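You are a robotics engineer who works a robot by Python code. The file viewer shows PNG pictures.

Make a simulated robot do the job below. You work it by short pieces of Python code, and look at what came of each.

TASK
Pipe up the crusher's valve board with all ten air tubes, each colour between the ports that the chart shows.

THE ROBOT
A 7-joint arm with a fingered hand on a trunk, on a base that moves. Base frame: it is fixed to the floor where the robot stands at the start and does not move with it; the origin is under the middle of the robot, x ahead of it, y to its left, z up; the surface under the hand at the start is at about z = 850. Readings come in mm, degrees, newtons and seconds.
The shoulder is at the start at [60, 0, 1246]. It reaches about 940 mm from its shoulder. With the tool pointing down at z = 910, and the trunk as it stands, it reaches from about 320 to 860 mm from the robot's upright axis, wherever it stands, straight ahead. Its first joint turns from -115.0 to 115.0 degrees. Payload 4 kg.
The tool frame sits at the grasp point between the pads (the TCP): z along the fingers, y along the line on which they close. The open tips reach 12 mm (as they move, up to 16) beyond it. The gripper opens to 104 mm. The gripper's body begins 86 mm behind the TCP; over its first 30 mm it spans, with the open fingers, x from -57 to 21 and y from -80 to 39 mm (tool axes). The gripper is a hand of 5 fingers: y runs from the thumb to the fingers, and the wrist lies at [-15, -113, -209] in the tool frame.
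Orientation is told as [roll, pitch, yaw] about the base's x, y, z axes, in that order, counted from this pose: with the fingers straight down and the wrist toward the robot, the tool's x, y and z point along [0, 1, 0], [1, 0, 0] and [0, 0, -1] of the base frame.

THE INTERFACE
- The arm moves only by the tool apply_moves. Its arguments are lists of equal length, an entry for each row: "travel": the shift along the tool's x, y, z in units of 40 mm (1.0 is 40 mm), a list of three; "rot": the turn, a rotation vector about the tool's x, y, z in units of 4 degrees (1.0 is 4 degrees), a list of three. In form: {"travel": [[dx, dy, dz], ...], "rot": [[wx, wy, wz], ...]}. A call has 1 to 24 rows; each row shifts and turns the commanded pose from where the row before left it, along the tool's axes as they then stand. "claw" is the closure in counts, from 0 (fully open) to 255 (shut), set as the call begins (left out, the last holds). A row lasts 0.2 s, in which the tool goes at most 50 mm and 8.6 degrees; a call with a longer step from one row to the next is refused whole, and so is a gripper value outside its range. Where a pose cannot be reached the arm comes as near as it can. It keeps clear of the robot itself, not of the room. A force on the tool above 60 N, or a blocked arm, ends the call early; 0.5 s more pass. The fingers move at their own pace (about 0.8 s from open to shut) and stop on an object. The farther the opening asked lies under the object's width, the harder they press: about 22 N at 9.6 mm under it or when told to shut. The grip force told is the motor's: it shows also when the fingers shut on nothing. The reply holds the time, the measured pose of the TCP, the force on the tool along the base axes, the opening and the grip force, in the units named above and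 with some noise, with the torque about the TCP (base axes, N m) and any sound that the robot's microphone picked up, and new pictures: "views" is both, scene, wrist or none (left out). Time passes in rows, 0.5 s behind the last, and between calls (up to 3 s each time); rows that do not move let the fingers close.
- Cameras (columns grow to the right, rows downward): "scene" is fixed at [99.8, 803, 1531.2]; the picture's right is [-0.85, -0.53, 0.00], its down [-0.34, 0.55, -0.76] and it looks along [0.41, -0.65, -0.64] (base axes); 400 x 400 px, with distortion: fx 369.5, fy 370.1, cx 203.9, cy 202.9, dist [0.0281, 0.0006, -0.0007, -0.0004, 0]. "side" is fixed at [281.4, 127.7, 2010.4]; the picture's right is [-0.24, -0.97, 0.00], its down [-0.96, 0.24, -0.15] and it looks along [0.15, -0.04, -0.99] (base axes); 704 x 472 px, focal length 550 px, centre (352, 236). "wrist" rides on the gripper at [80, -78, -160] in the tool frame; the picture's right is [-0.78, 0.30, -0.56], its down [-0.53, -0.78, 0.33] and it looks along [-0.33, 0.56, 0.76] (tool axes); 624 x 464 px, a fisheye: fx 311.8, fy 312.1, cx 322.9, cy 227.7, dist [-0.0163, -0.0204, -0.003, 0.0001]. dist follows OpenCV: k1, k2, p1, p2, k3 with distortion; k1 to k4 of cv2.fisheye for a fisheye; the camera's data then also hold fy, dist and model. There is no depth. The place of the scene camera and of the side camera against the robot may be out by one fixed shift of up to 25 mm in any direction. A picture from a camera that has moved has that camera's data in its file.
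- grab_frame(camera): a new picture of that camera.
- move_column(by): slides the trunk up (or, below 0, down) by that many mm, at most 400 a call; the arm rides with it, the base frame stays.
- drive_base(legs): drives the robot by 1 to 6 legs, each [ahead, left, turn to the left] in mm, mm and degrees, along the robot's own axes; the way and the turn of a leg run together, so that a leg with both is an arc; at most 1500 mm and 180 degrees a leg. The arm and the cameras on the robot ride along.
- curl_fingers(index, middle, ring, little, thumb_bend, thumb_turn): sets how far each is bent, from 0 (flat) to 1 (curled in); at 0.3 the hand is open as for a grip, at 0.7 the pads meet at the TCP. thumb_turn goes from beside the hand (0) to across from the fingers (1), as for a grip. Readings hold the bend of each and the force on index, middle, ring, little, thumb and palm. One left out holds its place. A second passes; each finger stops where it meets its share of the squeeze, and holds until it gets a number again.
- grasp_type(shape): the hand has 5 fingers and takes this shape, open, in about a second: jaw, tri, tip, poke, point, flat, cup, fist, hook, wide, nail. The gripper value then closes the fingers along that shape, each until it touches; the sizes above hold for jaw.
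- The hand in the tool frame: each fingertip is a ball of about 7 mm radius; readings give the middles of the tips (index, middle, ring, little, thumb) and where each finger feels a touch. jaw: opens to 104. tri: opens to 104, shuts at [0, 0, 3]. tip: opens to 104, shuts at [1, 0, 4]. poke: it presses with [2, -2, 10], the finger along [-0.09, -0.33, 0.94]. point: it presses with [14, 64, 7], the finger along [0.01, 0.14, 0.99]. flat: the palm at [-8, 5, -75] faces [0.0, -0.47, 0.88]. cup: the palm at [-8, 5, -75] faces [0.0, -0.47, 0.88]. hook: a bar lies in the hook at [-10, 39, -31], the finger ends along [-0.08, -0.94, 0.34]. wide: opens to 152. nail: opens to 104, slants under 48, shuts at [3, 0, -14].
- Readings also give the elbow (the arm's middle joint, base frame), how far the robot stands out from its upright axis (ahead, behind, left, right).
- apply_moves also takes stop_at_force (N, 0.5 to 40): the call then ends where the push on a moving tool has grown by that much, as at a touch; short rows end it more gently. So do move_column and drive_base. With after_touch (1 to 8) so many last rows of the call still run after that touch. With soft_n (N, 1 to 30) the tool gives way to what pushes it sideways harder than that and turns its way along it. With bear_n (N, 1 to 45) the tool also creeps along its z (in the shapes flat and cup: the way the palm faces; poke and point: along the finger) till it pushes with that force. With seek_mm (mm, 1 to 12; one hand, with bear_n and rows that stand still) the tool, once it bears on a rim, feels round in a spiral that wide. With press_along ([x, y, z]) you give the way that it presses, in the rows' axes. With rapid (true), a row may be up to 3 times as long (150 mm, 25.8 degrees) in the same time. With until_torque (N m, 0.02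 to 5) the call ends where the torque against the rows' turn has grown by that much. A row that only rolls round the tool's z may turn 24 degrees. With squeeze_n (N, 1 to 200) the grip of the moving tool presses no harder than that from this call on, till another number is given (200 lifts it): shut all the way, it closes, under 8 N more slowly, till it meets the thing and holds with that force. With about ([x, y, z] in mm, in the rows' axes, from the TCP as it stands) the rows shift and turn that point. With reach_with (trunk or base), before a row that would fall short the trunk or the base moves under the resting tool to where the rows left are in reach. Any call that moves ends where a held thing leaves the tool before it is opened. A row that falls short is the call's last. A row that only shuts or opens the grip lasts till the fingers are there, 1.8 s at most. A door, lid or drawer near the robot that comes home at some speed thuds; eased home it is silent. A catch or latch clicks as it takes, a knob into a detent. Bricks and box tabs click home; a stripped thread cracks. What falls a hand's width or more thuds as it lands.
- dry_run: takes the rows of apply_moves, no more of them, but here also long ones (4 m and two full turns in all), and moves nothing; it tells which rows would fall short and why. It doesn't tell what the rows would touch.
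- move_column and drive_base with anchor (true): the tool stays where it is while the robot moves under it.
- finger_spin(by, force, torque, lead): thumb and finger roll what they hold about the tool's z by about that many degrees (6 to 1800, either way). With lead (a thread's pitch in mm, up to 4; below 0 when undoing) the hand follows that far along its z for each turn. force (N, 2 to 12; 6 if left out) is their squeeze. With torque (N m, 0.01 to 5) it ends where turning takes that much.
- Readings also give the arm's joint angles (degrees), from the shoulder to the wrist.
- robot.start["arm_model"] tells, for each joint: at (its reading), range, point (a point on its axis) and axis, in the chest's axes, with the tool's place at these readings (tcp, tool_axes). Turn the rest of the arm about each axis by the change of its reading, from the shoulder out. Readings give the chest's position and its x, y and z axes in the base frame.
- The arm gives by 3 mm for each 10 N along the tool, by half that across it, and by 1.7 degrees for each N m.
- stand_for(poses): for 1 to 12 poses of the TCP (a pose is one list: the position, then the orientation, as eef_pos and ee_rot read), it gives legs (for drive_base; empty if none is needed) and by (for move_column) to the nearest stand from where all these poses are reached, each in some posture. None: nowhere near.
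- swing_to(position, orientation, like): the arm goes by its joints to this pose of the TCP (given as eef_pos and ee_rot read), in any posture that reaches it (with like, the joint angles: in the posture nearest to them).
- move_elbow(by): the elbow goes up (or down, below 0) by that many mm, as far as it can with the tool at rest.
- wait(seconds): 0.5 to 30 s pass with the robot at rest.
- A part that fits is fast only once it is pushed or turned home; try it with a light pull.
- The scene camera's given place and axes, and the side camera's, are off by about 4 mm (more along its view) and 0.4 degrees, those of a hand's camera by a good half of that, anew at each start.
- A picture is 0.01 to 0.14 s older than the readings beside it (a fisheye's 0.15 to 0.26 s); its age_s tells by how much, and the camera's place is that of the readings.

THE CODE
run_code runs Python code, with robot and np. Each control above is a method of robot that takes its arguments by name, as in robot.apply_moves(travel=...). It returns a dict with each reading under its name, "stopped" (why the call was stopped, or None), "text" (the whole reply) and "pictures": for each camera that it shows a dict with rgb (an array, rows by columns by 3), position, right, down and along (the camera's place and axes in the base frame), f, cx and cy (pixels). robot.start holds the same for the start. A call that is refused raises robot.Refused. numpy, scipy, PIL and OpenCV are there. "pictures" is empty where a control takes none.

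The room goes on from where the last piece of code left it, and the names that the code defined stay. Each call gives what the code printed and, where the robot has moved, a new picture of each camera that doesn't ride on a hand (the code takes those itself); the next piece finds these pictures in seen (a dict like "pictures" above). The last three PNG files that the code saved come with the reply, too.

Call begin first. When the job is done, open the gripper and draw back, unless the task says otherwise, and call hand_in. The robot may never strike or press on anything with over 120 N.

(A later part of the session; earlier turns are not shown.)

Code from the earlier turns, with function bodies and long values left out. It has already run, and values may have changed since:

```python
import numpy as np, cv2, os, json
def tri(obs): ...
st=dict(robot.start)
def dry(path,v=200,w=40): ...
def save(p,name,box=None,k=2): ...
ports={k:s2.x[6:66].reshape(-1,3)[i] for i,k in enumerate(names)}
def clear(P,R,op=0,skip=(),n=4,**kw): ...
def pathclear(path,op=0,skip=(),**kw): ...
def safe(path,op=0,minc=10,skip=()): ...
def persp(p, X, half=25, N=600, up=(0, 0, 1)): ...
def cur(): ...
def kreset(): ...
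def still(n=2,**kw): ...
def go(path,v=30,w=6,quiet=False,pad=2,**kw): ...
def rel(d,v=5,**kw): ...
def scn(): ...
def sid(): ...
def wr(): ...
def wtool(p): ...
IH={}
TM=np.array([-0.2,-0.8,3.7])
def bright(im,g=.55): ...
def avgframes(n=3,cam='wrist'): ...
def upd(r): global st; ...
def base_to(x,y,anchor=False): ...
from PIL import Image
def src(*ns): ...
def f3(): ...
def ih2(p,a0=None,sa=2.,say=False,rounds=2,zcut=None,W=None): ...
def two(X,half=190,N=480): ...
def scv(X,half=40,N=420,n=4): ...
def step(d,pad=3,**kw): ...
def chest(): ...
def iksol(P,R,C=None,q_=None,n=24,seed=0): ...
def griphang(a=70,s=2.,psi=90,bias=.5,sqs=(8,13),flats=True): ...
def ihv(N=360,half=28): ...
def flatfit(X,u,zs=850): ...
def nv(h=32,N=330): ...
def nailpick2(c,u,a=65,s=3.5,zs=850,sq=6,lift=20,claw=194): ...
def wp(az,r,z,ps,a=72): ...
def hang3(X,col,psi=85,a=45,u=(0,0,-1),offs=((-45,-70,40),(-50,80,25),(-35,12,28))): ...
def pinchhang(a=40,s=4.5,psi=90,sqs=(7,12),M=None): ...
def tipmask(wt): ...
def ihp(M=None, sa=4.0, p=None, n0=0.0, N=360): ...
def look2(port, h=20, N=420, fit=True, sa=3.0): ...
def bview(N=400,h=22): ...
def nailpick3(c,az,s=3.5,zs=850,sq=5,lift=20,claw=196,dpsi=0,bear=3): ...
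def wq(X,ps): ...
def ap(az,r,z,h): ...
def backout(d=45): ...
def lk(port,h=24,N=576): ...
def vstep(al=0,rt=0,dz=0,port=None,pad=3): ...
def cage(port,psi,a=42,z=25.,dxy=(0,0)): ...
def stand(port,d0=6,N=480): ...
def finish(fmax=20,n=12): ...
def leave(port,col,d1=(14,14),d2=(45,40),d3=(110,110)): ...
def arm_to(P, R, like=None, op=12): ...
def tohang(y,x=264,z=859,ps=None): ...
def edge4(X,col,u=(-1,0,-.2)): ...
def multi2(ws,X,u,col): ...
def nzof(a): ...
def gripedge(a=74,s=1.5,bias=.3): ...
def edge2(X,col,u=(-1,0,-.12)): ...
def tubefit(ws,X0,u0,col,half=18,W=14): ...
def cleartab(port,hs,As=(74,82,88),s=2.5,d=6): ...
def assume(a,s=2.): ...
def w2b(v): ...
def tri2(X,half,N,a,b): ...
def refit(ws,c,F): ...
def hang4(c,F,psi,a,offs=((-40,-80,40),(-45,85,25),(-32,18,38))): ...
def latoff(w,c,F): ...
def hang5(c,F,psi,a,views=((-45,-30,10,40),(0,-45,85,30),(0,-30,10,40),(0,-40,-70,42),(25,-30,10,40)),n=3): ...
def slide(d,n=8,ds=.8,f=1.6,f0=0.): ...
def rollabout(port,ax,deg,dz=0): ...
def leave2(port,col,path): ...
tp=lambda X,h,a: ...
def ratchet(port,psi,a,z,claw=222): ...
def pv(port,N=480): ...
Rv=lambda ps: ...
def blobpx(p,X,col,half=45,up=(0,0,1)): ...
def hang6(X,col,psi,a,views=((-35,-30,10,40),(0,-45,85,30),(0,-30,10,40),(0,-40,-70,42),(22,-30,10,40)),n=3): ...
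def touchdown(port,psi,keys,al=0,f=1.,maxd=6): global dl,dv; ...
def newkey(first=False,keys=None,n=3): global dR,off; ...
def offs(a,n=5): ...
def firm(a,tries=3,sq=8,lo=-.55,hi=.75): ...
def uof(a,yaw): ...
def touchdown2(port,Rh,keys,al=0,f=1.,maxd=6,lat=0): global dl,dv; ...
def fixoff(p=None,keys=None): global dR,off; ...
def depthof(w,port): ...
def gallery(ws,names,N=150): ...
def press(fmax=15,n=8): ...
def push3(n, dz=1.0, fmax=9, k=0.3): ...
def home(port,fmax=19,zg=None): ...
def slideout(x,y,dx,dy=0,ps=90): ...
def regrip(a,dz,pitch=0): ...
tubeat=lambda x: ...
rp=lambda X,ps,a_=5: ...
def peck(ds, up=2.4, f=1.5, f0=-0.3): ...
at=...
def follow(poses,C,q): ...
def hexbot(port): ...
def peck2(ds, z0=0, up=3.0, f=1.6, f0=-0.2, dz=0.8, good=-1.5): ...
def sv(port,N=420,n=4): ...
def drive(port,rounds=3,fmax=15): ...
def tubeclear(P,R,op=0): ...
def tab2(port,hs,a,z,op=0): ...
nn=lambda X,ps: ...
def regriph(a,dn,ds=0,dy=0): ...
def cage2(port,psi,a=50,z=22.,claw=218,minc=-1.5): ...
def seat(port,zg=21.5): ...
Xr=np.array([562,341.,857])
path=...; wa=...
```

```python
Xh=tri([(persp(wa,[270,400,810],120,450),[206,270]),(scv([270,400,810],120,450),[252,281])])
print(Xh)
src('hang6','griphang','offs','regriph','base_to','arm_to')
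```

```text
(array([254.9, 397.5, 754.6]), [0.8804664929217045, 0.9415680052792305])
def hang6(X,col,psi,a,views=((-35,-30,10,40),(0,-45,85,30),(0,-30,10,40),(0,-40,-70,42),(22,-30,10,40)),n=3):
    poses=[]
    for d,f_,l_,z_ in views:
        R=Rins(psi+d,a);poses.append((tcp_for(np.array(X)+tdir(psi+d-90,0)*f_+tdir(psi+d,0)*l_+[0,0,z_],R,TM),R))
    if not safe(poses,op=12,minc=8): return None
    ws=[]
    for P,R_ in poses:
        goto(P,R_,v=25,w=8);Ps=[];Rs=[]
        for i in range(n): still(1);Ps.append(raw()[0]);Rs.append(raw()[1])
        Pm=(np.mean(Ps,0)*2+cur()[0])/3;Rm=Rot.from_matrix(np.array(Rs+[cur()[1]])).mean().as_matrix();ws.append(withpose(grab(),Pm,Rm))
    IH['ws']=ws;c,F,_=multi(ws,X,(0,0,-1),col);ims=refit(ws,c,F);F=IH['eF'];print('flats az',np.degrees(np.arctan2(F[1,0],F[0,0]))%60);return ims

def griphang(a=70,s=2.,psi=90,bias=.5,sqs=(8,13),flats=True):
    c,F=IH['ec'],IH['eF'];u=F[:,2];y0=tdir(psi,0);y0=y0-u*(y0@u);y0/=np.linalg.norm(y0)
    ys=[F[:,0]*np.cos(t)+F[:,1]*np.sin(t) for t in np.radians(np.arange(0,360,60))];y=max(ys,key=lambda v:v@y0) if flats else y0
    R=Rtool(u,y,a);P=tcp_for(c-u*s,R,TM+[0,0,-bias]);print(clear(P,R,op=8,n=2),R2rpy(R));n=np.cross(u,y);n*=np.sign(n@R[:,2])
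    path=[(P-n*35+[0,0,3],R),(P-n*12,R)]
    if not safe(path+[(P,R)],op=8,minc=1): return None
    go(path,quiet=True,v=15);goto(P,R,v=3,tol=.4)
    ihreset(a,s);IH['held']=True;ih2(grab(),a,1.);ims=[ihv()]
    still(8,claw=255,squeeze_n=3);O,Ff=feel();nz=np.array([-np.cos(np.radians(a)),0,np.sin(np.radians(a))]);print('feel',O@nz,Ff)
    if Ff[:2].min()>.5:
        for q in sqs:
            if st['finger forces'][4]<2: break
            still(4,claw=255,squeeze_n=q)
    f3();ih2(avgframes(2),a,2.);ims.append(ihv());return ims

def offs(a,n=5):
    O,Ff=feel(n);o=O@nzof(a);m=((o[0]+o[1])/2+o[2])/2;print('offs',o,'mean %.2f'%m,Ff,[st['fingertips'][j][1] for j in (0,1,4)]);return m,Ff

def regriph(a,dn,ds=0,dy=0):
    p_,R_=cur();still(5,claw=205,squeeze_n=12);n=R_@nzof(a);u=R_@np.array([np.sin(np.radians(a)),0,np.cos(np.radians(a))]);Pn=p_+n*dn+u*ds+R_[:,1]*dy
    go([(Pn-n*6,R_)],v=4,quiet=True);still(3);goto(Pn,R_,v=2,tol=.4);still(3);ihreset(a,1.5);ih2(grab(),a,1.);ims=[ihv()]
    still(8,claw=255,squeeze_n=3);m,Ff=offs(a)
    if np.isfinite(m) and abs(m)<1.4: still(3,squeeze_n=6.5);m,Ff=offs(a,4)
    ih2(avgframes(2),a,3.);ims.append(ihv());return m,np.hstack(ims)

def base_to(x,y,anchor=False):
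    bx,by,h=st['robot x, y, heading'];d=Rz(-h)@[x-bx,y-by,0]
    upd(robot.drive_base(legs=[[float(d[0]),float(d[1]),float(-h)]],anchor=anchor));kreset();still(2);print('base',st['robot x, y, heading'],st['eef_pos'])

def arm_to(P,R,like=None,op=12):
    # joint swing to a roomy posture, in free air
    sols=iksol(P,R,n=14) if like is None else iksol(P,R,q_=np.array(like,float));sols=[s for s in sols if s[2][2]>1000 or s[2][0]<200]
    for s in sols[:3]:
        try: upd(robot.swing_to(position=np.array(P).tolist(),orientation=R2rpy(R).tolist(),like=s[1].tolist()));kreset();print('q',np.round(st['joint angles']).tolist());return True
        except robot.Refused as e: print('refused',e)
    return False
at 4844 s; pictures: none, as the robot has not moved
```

```python
Xh=Xh[0] if isinstance(Xh,tuple) else Xh
a1=persp(wa,Xh,120,450);a2=scv(Xh,120,450)
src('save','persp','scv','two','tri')
print(type(a1))
```

```text
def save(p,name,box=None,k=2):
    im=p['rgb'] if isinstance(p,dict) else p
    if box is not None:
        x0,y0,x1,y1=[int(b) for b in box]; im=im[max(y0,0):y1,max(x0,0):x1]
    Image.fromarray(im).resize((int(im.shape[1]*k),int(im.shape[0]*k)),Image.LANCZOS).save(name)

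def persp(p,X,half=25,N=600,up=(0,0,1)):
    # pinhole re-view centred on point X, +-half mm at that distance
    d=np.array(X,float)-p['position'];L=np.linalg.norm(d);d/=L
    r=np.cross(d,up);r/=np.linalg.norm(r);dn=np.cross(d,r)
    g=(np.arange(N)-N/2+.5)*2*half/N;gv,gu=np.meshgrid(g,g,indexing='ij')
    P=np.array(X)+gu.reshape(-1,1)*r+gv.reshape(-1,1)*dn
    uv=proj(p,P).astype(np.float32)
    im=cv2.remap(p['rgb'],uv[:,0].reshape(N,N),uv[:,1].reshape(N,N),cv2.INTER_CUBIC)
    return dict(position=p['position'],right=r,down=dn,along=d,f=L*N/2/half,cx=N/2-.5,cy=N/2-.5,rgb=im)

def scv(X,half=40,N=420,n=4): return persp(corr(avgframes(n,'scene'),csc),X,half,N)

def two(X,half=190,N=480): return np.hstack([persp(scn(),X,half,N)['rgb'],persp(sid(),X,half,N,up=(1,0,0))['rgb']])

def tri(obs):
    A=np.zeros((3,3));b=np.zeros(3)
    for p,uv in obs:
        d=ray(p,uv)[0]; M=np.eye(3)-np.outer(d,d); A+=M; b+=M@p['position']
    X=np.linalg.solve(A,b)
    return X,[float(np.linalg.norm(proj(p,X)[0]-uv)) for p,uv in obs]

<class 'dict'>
at 4844 s; pictures: none, as the robot has not moved
```

```python
save(np.hstack([a1['rgb'],a2['rgb']]),'a.png',k=1)
save(np.hstack([scn()['rgb']]),'b.png',k=2)
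save(sid(),'c.png',k=1.5)
print(st['joint angles'],st['eef_pos'],st['robot x, y, heading'])
```

```text
[-58.5, 53.7, -71.6, 130.2, -90.0, -88.2, 11.0] [298.6, 390.8, 1025.3] [-60.1, 280.2, 0.2]
at 4844 s; pictures: a.png, b.png, c.png
```

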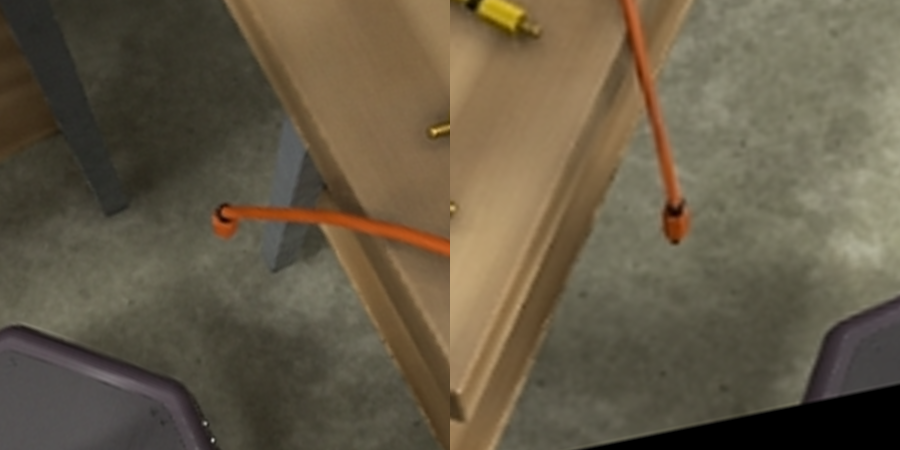

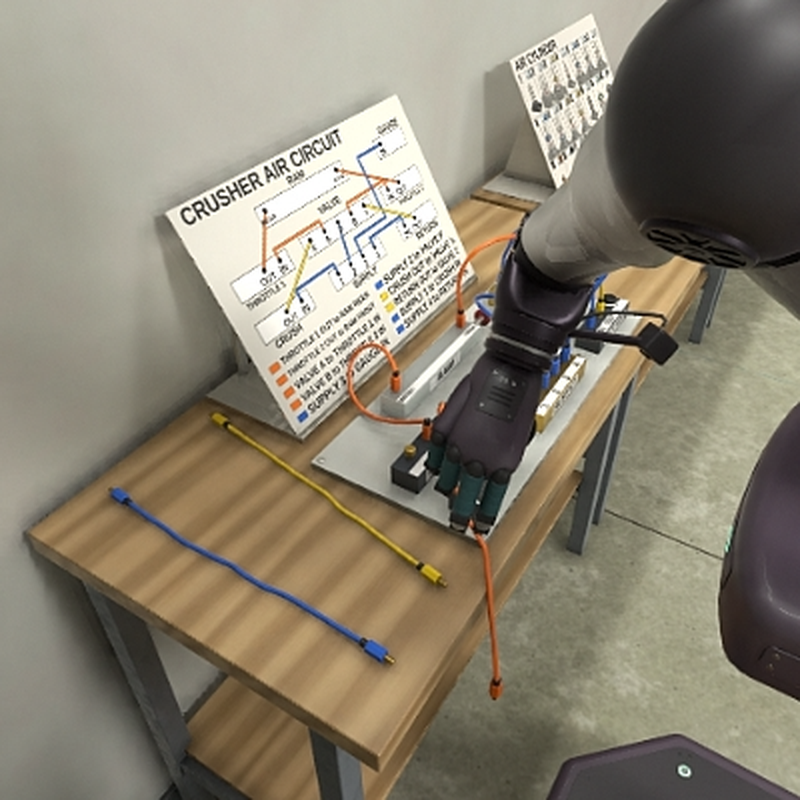

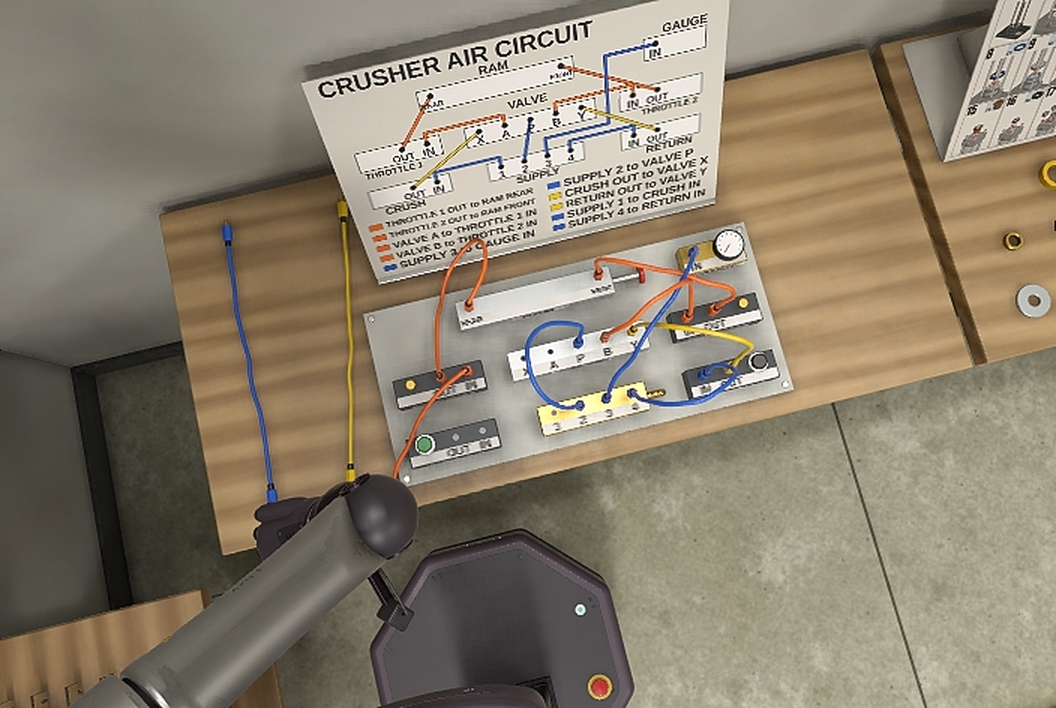

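```python
base_to(-210,265)
print(chest()[0])
for psi in (85,95,105):
    P,R=rp(Xh+[0,0,0],psi,78)
    print(psi,P,clear(P,R,op=8,n=3))
    for cz in (1230,1180,1130,1080):
        C=chest()[0].copy();C[2]=cz
        s=iksol(P,R,C=C,n=10)
        print('  ',cz,[(round(x[0]),np.round(x[1]).tolist(),np.round(x[2]).tolist()) for x in s[:2]])
```

```text
base [-209.1, 262.6, -0.0] [151.2, 375.1, 1025.0]
[-204.7  264.9 1227.6]
85 [251.3 398.6 755.1] [(47.2, 'mid', 'table'), (52.5, 'mid', 'rail'), (56.2, 'index', 'rail')]
   1230 [(39, [34.0, 116.0, 23.0, 98.0, -61.0, -74.0, -124.0], [116.0, 88.0, 1079.0]), (34, [26.0, 113.0, 19.0, 98.0, 125.0, 81.0, 61.0], [146.0, 125.0, 1096.0])]
   1180 [(41, [36.0, 110.0, 25.0, 108.0, -59.0, -74.0, -128.0], [121.0, 71.0, 1062.0]), (36, [55.0, 119.0, 31.0, 108.0, 111.0, 56.0, 43.0], [31.0, 15.0, 1011.0])]
   1130 [(36, [57.0, 114.0, 34.0, 116.0, 117.0, 55.0, 37.0], [30.0, -1.0, 986.0]), (31, [25.0, 98.0, 21.0, 116.0, -49.0, -84.0, -123.0], [168.0, 117.0, 1081.0])]
   1080 [(28, [23.0, 89.0, 22.0, 124.0, -44.0, -86.0, -122.0], [178.0, 131.0, 1085.0]), (28, [28.0, 91.0, 25.0, 124.0, 134.0, 82.0, 54.0], [164.0, 102.0, 1072.0])]
95 [251.2 398.  755.1] [(49.5, 'mid', 'table'), (55.2, 'thumb', 'table'), (55.4, 'thumb', 'rail')]
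   1230 [(44, [32.0, 111.0, 18.0, 97.0, -69.0, -71.0, -115.0], [134.0, 93.0, 1108.0]), (38, [25.0, 109.0, 15.0, 97.0, 117.0, 77.0, 68.0], [155.0, 125.0, 1119.0])]
   1180 [(46, [38.0, 105.0, 22.0, 106.0, -69.0, -66.0, -120.0], [122.0, 59.0, 1088.0]), (42, [55.0, 113.0, 30.0, 106.0, 101.0, 49.0, 54.0], [42.0, 4.0, 1043.0])]
   1130 [(37, [35.0, 97.0, 22.0, 115.0, -64.0, -69.0, -121.0], [139.0, 66.0, 1088.0]), (37, [56.0, 108.0, 33.0, 115.0, 106.0, 48.0, 49.0], [40.0, -12.0, 1024.0])]
   1080 [(30, [31.0, 87.0, 21.0, 122.0, -58.0, -73.0, -119.0], [155.0, 86.0, 1097.0]), (30, [22.0, 84.0, 15.0, 122.0, 126.0, 82.0, 67.0], [179.0, 138.0, 1116.0])]
105 [251.1 397.3 755.1] [(51.9, 'mid', 'table'), (52.6, 'thumb', 'rail'), (53.2, 'thumb', 'table')]
   1230 [(45, [29.0, 107.0, 14.0, 94.0, -77.0, -70.0, -106.0], [148.0, 102.0, 1131.0]), (39, [55.0, 116.0, 29.0, 94.0, 78.0, 44.0, 74.0], [36.0, 9.0, 1076.0])]
   1180 [(49, [34.0, 100.0, 18.0, 103.0, -78.0, -66.0, -109.0], [141.0, 73.0, 1118.0]), (44, [58.0, 111.0, 32.0, 103.0, 82.0, 40.0, 70.0], [30.0, -11.0, 1055.0])]
   1130 [(40, [35.0, 93.0, 19.0, 112.0, -76.0, -65.0, -110.0], [142.0, 66.0, 1114.0]), (40, [54.0, 102.0, 31.0, 112.0, -88.0, -44.0, -114.0], [58.0, -11.0, 1060.0])]
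   1080 [(33, [35.0, 84.0, 21.0, 119.0, -73.0, -65.0, -110.0], [141.0, 67.0, 1115.0]), (33, [58.0, 97.0, 36.0, 119.0, -84.0, -38.0, -117.0], [37.0, -30.0, 1036.0])]
at 4846 s; pictures: scene, side
```

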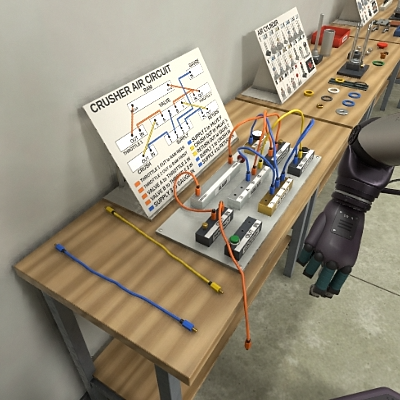

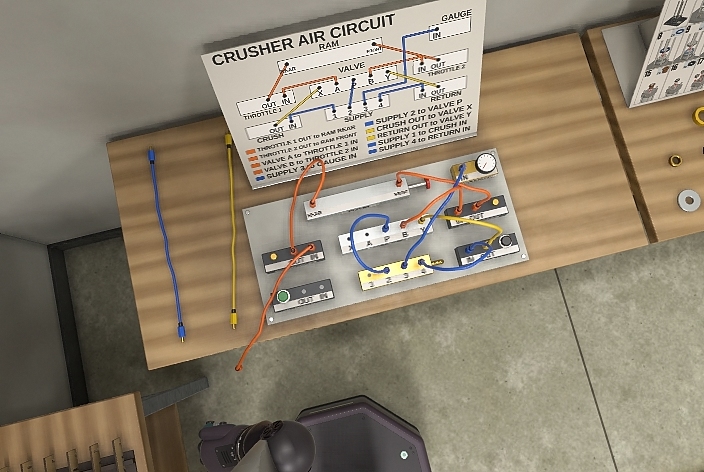

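```python
P1,R1=rp(Xh+[-60,0,130],95,76)
print(P1)
path=[(P1,R1)]
print(dry(path),pathclear(path,10,()))
print(np.round(st['joint angles']))
s=iksol(P1,R1,q_=np.array(st['joint angles']));print(s)
s=iksol(P1,R1,n=14);print([(round(x[0]),np.round(x[1]).tolist(),np.round(x[2]).tolist()) for x in s[:5]])
```

```text
[191.2 398.  885.3]
every row is in reach
fingertips at the last pose, as now bent (base frame): [[192.0, 415.0, 875.0], [196.0, 415.0, 892.0], [144.0, 386.0, 923.0], [141.0, 385.0, 935.0], [196.0, 380.0, 884.0]] (102.9, 'thumb', 'table', [191.0, 398.0, 885.0])
[-58.  54. -72. 130. -90. -88.  11.]
[(12.849231127585611, array([ -90.2,  120.3,  -31.7,  126.7,   45.9, -102.2,  -11.5]), array([-146.4,  567.7, 1051.1]))]
[(25, [34.0, 94.0, 18.0, 127.0, -62.0, -77.0, -127.0], [143.0, 68.0, 1202.0]), (25, [27.0, 92.0, 14.0, 127.0, 121.0, 84.0, 57.0], [167.0, 108.0, 1215.0]), (25, [58.0, 104.0, 27.0, 127.0, 110.0, 53.0, 42.0], [33.0, -24.0, 1142.0]), (20, [13.0, 90.0, 7.0, 127.0, -52.0, -95.0, -115.0], [195.0, 184.0, 1230.0]), (0, [112.0, 132.0, 29.0, 127.0, -7.0, -4.0, 128.0], [-243.0, 22.0, 996.0])]
at 4846 s; pictures: scene, side
```

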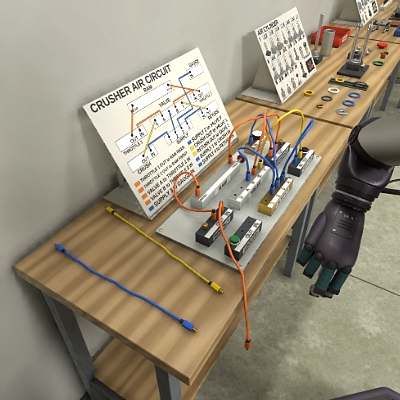

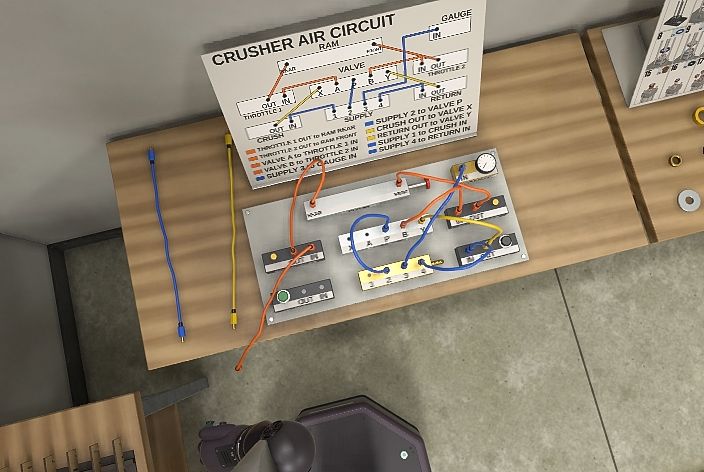

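```python
P2,R2=rp([190,398,1010],95,40)
s=iksol(P2,R2,q_=np.array([34.,94,18,127,-62,-77,-127]));print(s)
s2=iksol(P2,R2,n=14);print([(round(x[0]),np.round(x[1]).tolist(),np.round(x[2]).tolist()) for x in s2[:5]])
for c in (None,):
    print(st['robot stands out'] if 'robot stands out' in st else list(st.keys()))
```

```text
[(9.437765897116037, array([ 30. ,  35.9,  33.7, 142.6, -50.6, -33.3, -63.4]), array([  32.2,  163.1, 1511.5]))]
[(9, [-46.0, 42.0, -45.0, 143.0, -56.0, -71.0, -29.0], [16.0, 433.0, 1489.0]), (9, [-4.0, 30.0, -2.0, 143.0, -57.0, -49.0, -46.0], [31.0, 278.0, 1530.0]), (9, [-20.0, 32.0, -19.0, 143.0, 122.0, 56.0, 140.0], [28.0, 330.0, 1525.0]), (9, [13.0, 31.0, 16.0, 143.0, -55.0, -42.0, -53.0], [33.0, 226.0, 1526.0]), (9, [28.0, 35.0, 32.0, 143.0, 129.0, 34.0, 118.0], [32.0, 171.0, 1514.0])]
['stopped', 'text', 'clock', 'eef_pos', 'ee_rot', 'contact_force', 'mean force', 'wrist_torque', 'gripper_width', 'gripper_force', 'shape', 'bend', 'finger forces', 'fingertips', 'joint angles', 'elbow', "joints allow a turn about the tool's z of", 'trunk travel left (down, up)', 'robot x, y, heading', 'stands out', 'chest position', 'chest axes', 'pictures']
at 4846 s; pictures: none, as the robot has not moved
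```

```python
for X_,a_ in (([230,398,980],76),([200,398,960],76),([260,400,1020],76)):
    P2,R2=rp(X_,95,a_)
    s=iksol(P2,R2,q_=np.array([34.,94,18,127,-62,-77,-127]));print(X_,[(round(x[0]),np.round(x[1]).tolist(),np.round(x[2]).tolist()) for x in s[:5]],clear(P2,R2,op=10,n=1))
```

```text
[230, 398, 980] [(15, [34.0, 74.0, 26.0, 137.0, -53.0, -71.0, -120.0], [134.0, 77.0, 1323.0])] [(135.1, 'index', 'table')]
[200, 398, 960] [(14, [37.0, 82.0, 23.0, 138.0, -57.0, -73.0, -127.0], [132.0, 57.0, 1276.0])] [(138.0, 'index', 'table')]
[260, 400, 1020] [(15, [31.0, 62.0, 28.0, 137.0, -48.0, -68.0, -110.0], [121.0, 106.0, 1391.0])] [(160.4, 'index', 'table')]
at 4846 s; pictures: none, as the robot has not moved
```

```python
P2,R2=rp([230,398,990],95,76)
ok=arm_to(P2,R2,like=[34.,74,26,137,-53,-71,-120]);print(ok,st['eef_pos'],st['elbow'])
if ok:
    path=[rp([200,398,960],95,76),rp([185,398,880],95,76),rp([190,398,815],95,76)]
    if safe(path,op=12,minc=20): go(path,v=25)
    print(st['joint angles'],st['elbow'],chest()[0])
```

```text
q [31.0, 71.0, 25.0, 138.0, -51.0, -73.0, -118.0]
True [225.1, 397.7, 990.5] [136.3, 91.9, 1344.2]
t 4852.8 pos [185.8, 399.2, 816.0] rot [-75.9, -0.2, 95.1] F [0.5, 1.2, 0.8] T [-0.01, -0.02, 0.06] w 21.4 ff [0.0, 0.0, 0.0, 0.0, 0.0, 0.1] stop None ['mean force: [0.4, -0.08, -0.76]', "joints allow a turn about the tool's z of: [20.0, -130.0]"]
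[27.3, 102.2, 13.3, 116.4, -61.8, -82.3, -122.3] [155.1, 105.6, 1146.0] [-205.3  262.3 1220.9]
at 4853 s; pictures: scene, side
```

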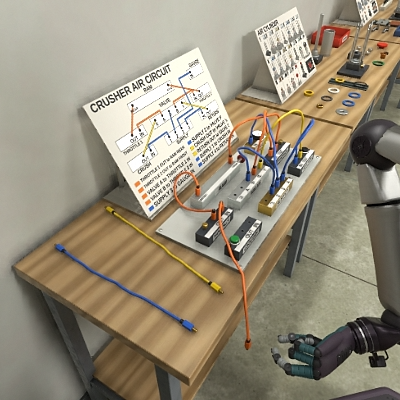

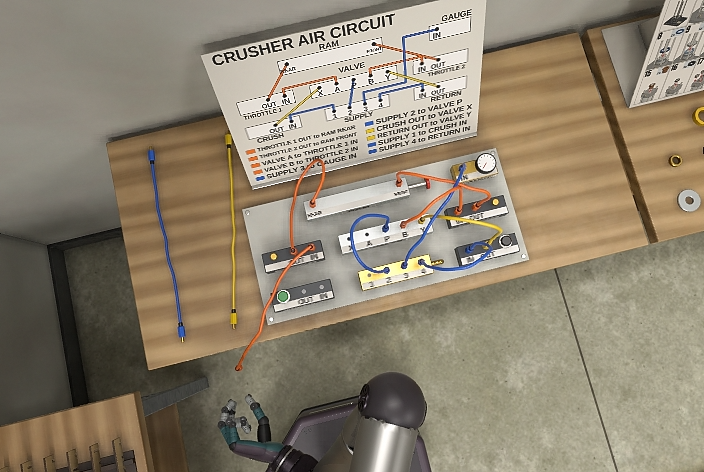

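```python
upd(robot.move_column(by=-45,anchor=True));kreset();still(2)
ims=hang6(Xh,'o',95,76)
if ims is not None:
    print(IH['ec'],IH['eF'][:,2]);save(np.hstack(ims) if isinstance(ims,list) else ims,'a.png',k=1)
```

```text
multi [255.8 399.1 761.7] u [  -1.7   -0.5 -100. ] px [0.8 1.  1.2 0.8] rolls [-13.   1. -14.  -9.] e [0.06, 0.11, 0.07, 0.07]
refit [256.2 399.2 761.8] [  -1.    -0.5 -100. ] [1.  1.1 1.4 0.5 0.5] [0.06, 0.09, 0.07, 0.06, 0.07]
flats az 39.13434221132023
[256.2 399.2 761.8] [-0. -0. -1.]
at 4867 s; pictures: scene, side, a.png
```

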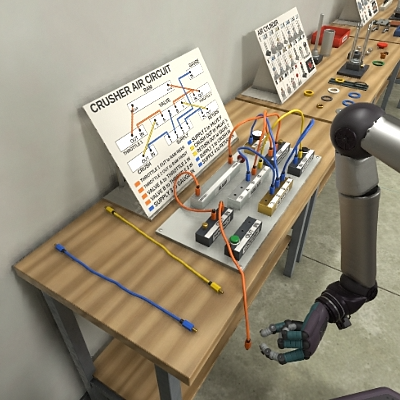

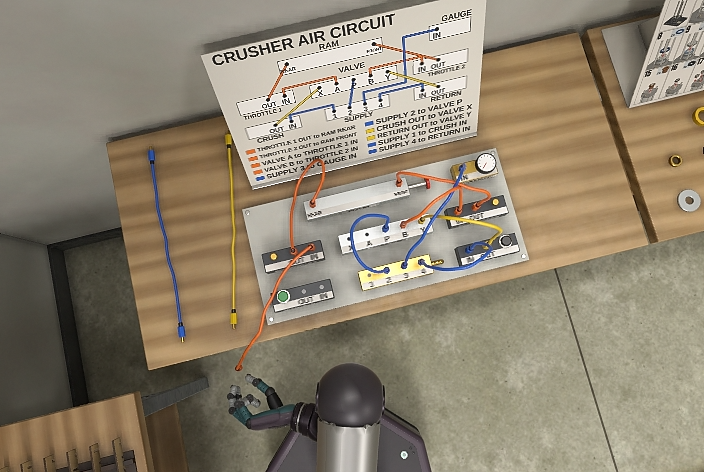

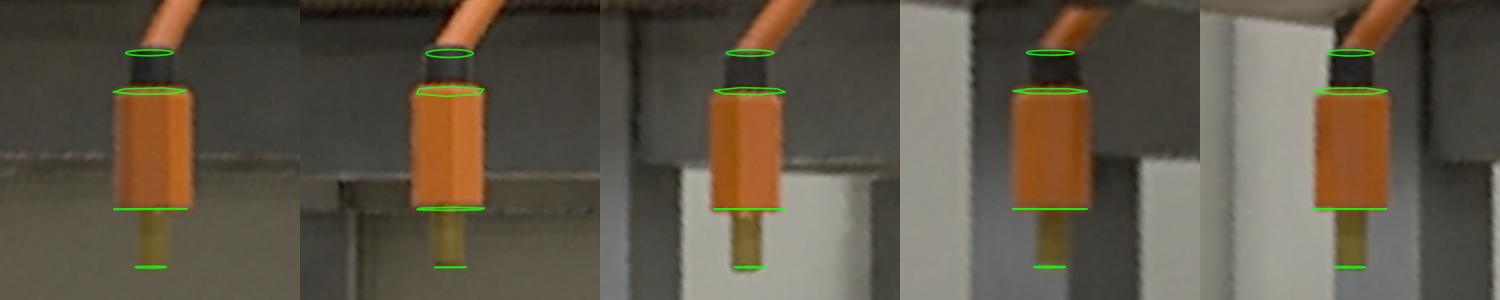

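```python
ims=griphang(78,s=1.5,psi=99,bias=.4,sqs=())
if ims is not None:
    m,Ff=offs(78);save(np.hstack(ims),'a.png',k=1.4)
```

```text
[(44.1, 'mid', 'table'), (47.2, 'thumb', 'table')] [-77.4   0.2  99.1]
a 78.1 yaw -0.1 s 0.9 c [ 0.7 -0.4  4. ] tip [22.  -0.5  8.5] e 0.07
feel [ 0.2 -2.1  0.2] [1.6 1.6 3.2]
bend [0.66, 0.67, 0.66] ff [1.6, 1.5, 3.2] tips [[9.4, 10.8, 4.1], [-8.7, 10.3, 4.0], [-0.6, -13.9, 3.5]] ['touch: [[9.0, 6.8, 4.5], [-8.4, 5.1, 2.7], -, -, [0.5, -7.8, 3.8]]'] F [-0.2, 0.0, 1.3]
a 78.0 yaw -2.8 s 2.0 c [ 1.8 -1.5  4. ] tip [23.1 -2.6  8.5] e 0.08
offs [ 0.2 -1.7  0.4] mean -0.17 [1.6 1.6 3.2] [10.8, 10.3, -13.9]
at 4874 s; pictures: scene, side, a.png
```

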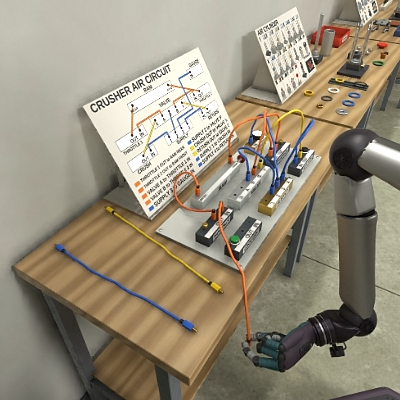

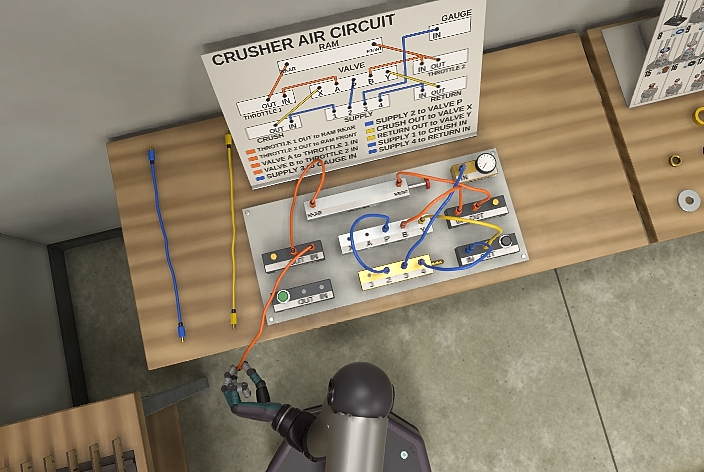

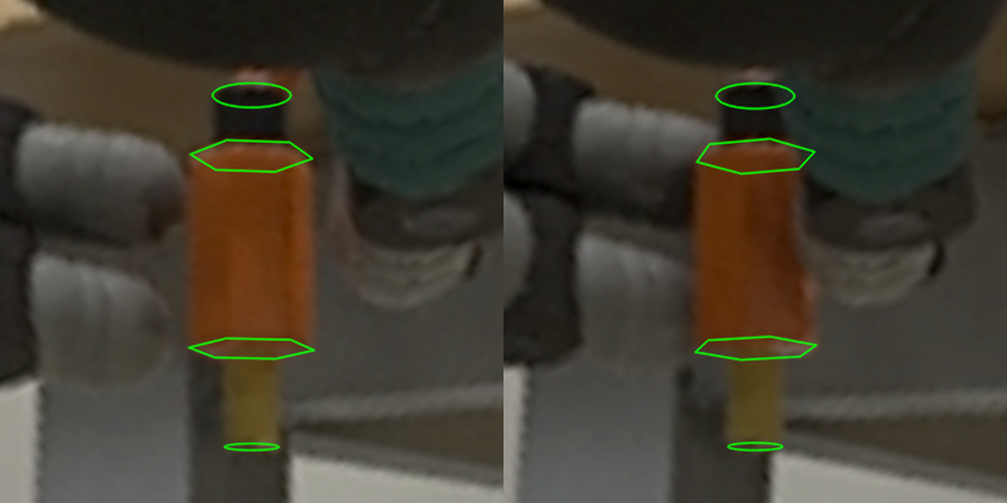

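```python
still(3,squeeze_n=6.5);m,Ff=offs(78,4);ih2(avgframes(2),78,3.);im=ihv();save(im,'a.png',k=1.3)
for z in (22,45): tab2('A',range(100,210,10),78,z)
tab2('A',range(100,210,10),50,22,op=5)
print(ports['A'],ports['T1IN'],ports['X'])
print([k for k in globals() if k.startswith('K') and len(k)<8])
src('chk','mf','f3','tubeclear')
```

```text
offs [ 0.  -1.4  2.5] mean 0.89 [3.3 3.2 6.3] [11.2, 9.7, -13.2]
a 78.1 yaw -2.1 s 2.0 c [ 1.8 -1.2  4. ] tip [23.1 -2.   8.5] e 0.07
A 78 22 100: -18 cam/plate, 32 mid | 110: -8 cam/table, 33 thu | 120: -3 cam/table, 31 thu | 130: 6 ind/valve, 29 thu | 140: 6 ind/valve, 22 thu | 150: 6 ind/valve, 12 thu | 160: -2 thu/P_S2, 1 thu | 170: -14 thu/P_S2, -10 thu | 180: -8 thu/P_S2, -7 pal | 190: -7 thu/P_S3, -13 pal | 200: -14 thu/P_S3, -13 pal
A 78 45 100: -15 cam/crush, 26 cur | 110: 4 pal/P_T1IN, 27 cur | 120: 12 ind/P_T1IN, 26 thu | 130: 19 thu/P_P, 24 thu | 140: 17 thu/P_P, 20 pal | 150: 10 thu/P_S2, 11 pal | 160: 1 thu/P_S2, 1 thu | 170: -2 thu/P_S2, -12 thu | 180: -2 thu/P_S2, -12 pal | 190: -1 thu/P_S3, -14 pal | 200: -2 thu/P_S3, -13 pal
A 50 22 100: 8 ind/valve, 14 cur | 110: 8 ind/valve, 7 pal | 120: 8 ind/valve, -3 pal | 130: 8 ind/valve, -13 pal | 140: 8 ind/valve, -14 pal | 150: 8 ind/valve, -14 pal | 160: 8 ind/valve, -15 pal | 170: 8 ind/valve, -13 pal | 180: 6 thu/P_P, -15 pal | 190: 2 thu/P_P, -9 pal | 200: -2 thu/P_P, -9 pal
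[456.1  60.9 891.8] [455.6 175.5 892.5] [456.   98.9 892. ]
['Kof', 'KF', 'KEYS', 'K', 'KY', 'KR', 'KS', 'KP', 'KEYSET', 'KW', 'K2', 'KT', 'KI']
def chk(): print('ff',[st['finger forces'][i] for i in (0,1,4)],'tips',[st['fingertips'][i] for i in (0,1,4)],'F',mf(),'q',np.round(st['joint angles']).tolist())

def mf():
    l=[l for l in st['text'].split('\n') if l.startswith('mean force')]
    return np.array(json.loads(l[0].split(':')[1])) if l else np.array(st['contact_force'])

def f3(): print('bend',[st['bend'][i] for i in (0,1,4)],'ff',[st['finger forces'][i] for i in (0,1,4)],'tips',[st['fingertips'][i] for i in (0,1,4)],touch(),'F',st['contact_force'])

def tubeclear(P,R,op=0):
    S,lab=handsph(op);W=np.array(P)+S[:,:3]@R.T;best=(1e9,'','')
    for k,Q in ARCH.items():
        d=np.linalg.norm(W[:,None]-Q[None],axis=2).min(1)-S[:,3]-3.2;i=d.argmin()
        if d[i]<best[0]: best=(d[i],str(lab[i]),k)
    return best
at 4876 s; pictures: scene, side, a.png
```

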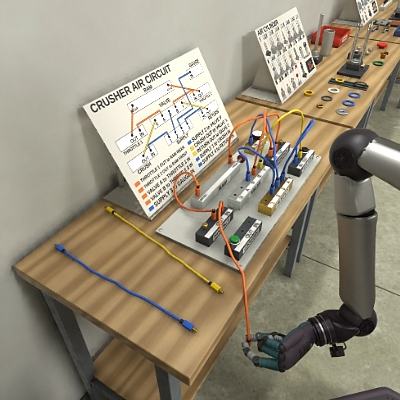

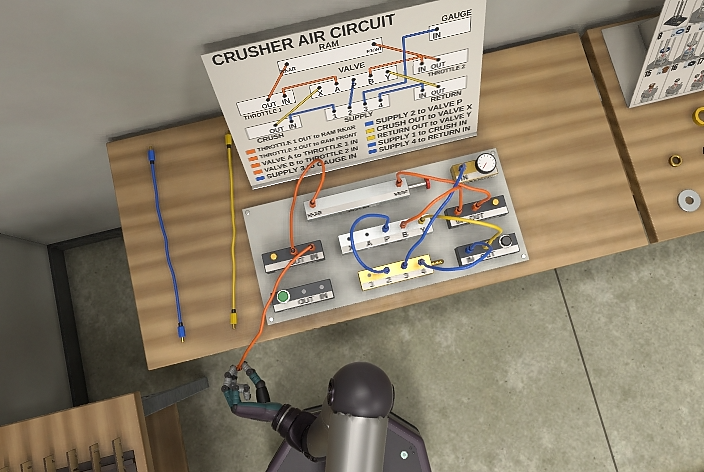

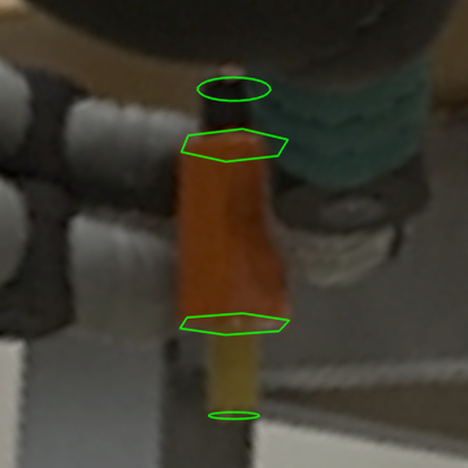

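```python
for i in range(2): m,Ff=offs(78,6)
f3();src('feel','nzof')
ih2(avgframes(3),78,3.);im=ihv(N=500);save(np.hstack([im,bright(persp(wtool(IH['p']),IH['c'],28,500,up=-IH['u'])['rgb'],.65)]),'a.png',k=1)
```

```text
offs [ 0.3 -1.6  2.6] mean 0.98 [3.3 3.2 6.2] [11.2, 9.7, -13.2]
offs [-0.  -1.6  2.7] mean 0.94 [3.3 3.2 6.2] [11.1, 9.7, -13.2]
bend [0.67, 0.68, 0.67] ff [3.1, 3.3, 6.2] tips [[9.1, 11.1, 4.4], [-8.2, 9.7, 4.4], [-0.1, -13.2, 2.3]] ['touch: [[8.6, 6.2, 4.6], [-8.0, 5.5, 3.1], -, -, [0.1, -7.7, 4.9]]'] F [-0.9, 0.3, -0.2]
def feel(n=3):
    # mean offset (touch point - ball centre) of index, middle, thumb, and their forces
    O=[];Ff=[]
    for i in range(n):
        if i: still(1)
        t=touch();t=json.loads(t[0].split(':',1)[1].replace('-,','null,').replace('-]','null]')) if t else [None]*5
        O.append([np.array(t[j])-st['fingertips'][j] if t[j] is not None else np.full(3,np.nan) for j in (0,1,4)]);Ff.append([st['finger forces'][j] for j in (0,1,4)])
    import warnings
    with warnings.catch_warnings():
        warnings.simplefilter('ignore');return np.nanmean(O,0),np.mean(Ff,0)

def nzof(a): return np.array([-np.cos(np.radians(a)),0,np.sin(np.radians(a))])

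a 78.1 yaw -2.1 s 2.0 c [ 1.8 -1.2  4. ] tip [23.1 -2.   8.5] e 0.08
at 4879 s; pictures: scene, side, a.png
```

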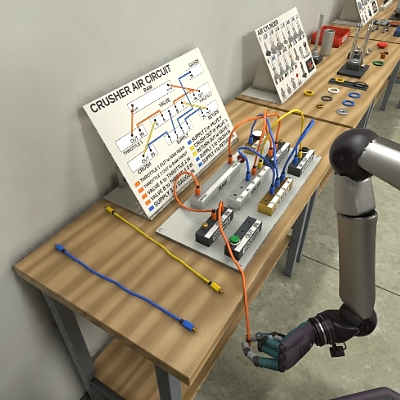

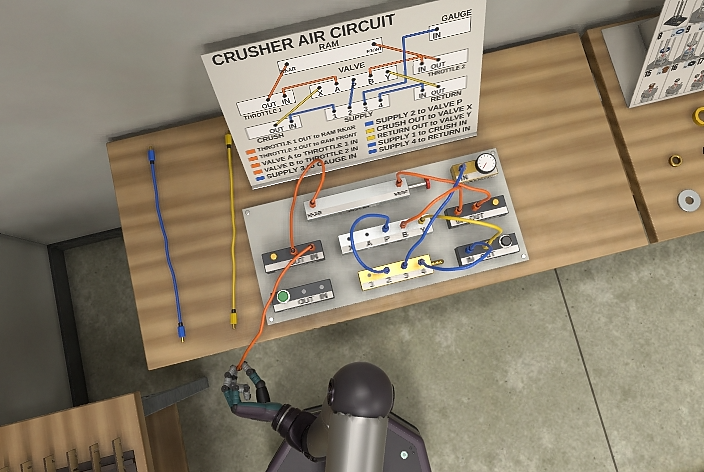

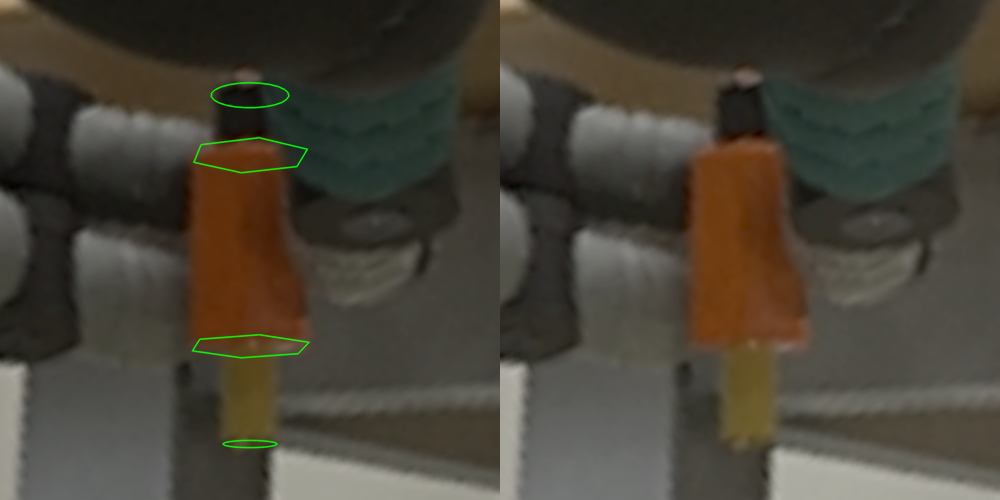

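```python
m,im=regriph(78,1.0,ds=.8);save(im,'a.png',k=1.4);f3()
```

```text
a 77.9 yaw 0.9 s 4.0 c [ 3.7 -0.2  4.3] tip [25.   0.1  8.9] e 0.10
offs [-18.5   nan   nan] mean nan [0.4 0.  0. ] [6.8, 3.9, -6.3]
a 80.7 yaw -3.5 s 4.4 c [ 4.1 -1.2  4.1] tip [25.6 -2.6  7.6] e 0.26
bend [0.7, 0.71, 0.71] ff [0.3, 0.1, 0.0] tips [[7.9, 6.8, 4.6], [-8.2, 3.9, 3.3], [-0.7, -6.3, 2.0]] ['touch: [[8.7, 9.4, -13.7], -, -, -, -]'] F [-0.9, -0.1, -0.3]
at 4889 s; pictures: scene, side, a.png
```

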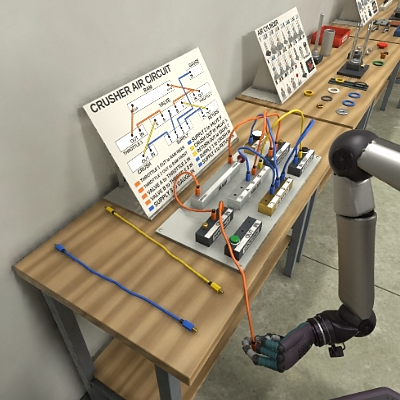

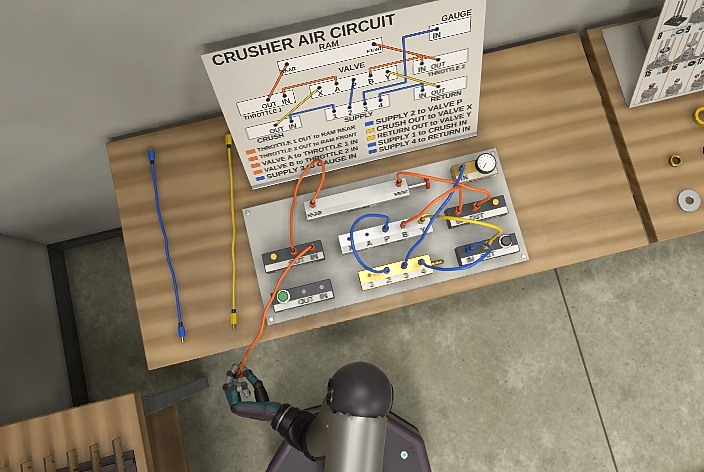

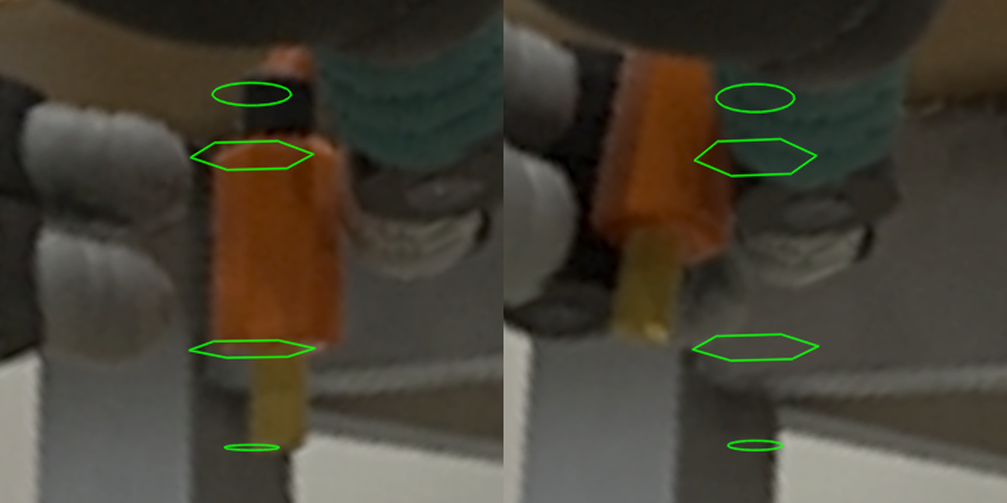

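```python
still(6,claw=200,squeeze_n=12);IH['held']=False
p_,R_=cur();n=R_[:,2]*[1,1,0];n/=np.linalg.norm(n)
go([(p_-n*25,R_),(p_-n*45+[0,0,5],R_)],v=6,quiet=True,claw=205);still(10)
ims=hang6(IH['ec'],'o',95,76)
if ims is not None:
    print(IH['ec'],IH['eF'][:,2]);save(np.hstack(ims) if isinstance(ims,list) else ims,'a.png',k=1)
```

```text
multi [255.7 393.8 756.9] u [  2.8   1.6 -99.9] px [0.3 0.8 0.3 0.4] rolls [-5. -5. -6. -4.] e [0.08, 0.08, 0.08, 0.07]
refit [255.5 393.8 757. ] [  4.4   1.7 -99.9] [0.2 0.9 0.4 0.3 0.6] [0.08, 0.08, 0.08, 0.07, 0.16]
flats az 34.980781545133
[255.5 393.8 757. ] [ 0.  0. -1.]
at 4909 s; pictures: scene, side, a.png
```

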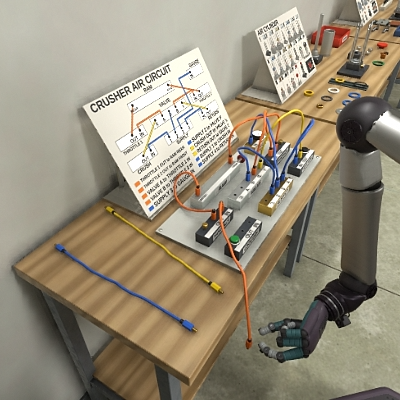

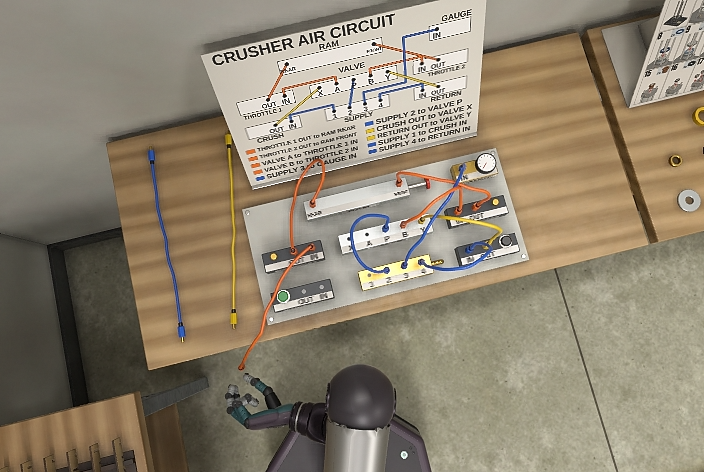

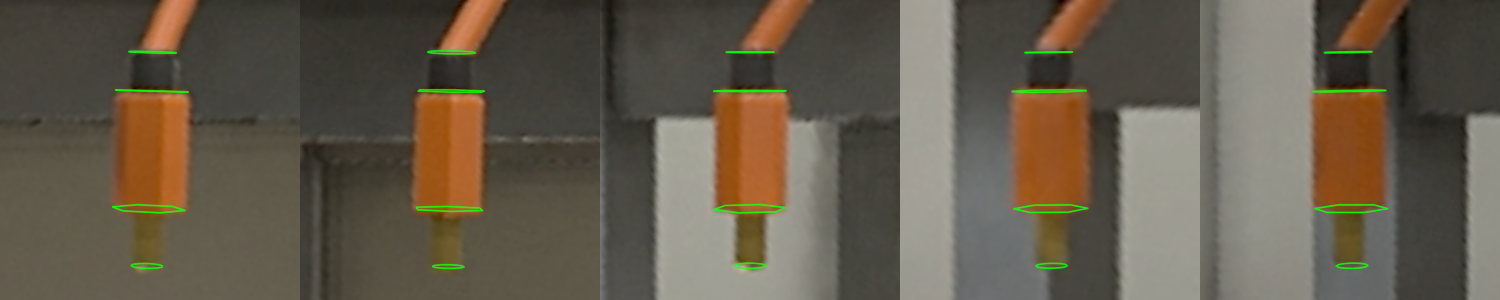

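```python
ims=griphang(78,s=1.0,psi=95,bias=.7,sqs=())
if ims is not None:
    m,Ff=offs(78);save(np.hstack(ims),'a.png',k=1.4)
```

```text
[(46.7, 'mid', 'table'), (52.2, 'thumb', 'table')] [-80.6  -0.8  95. ]
a 78.0 yaw 1.2 s 0.9 c [ 0.7 -0.8  3.8] tip [22.  -0.3  8.4] e 0.07
feel [-0.3 -1.9 -0.2] [2.  1.5 3.7]
bend [0.65, 0.66, 0.67] ff [2.0, 1.5, 3.6] tips [[9.0, 11.6, 5.3], [-8.3, 11.2, 3.8], [0.0, -13.3, 4.0]] ['touch: [[8.5, 5.7, 5.2], [-7.8, 5.7, 1.9], -, -, [0.6, -7.8, 4.2]]'] F [0.2, 0.2, 0.6]
a 77.9 yaw -2.4 s 0.7 c [ 0.5 -1.3  3.7] tip [21.8 -2.2  8.3] e 0.08
offs [ 0.1 -2.1  0.2] mean -0.41 [2.  1.5 3.6] [11.6, 11.2, -13.3]
at 4916 s; pictures: scene, side, a.png
```

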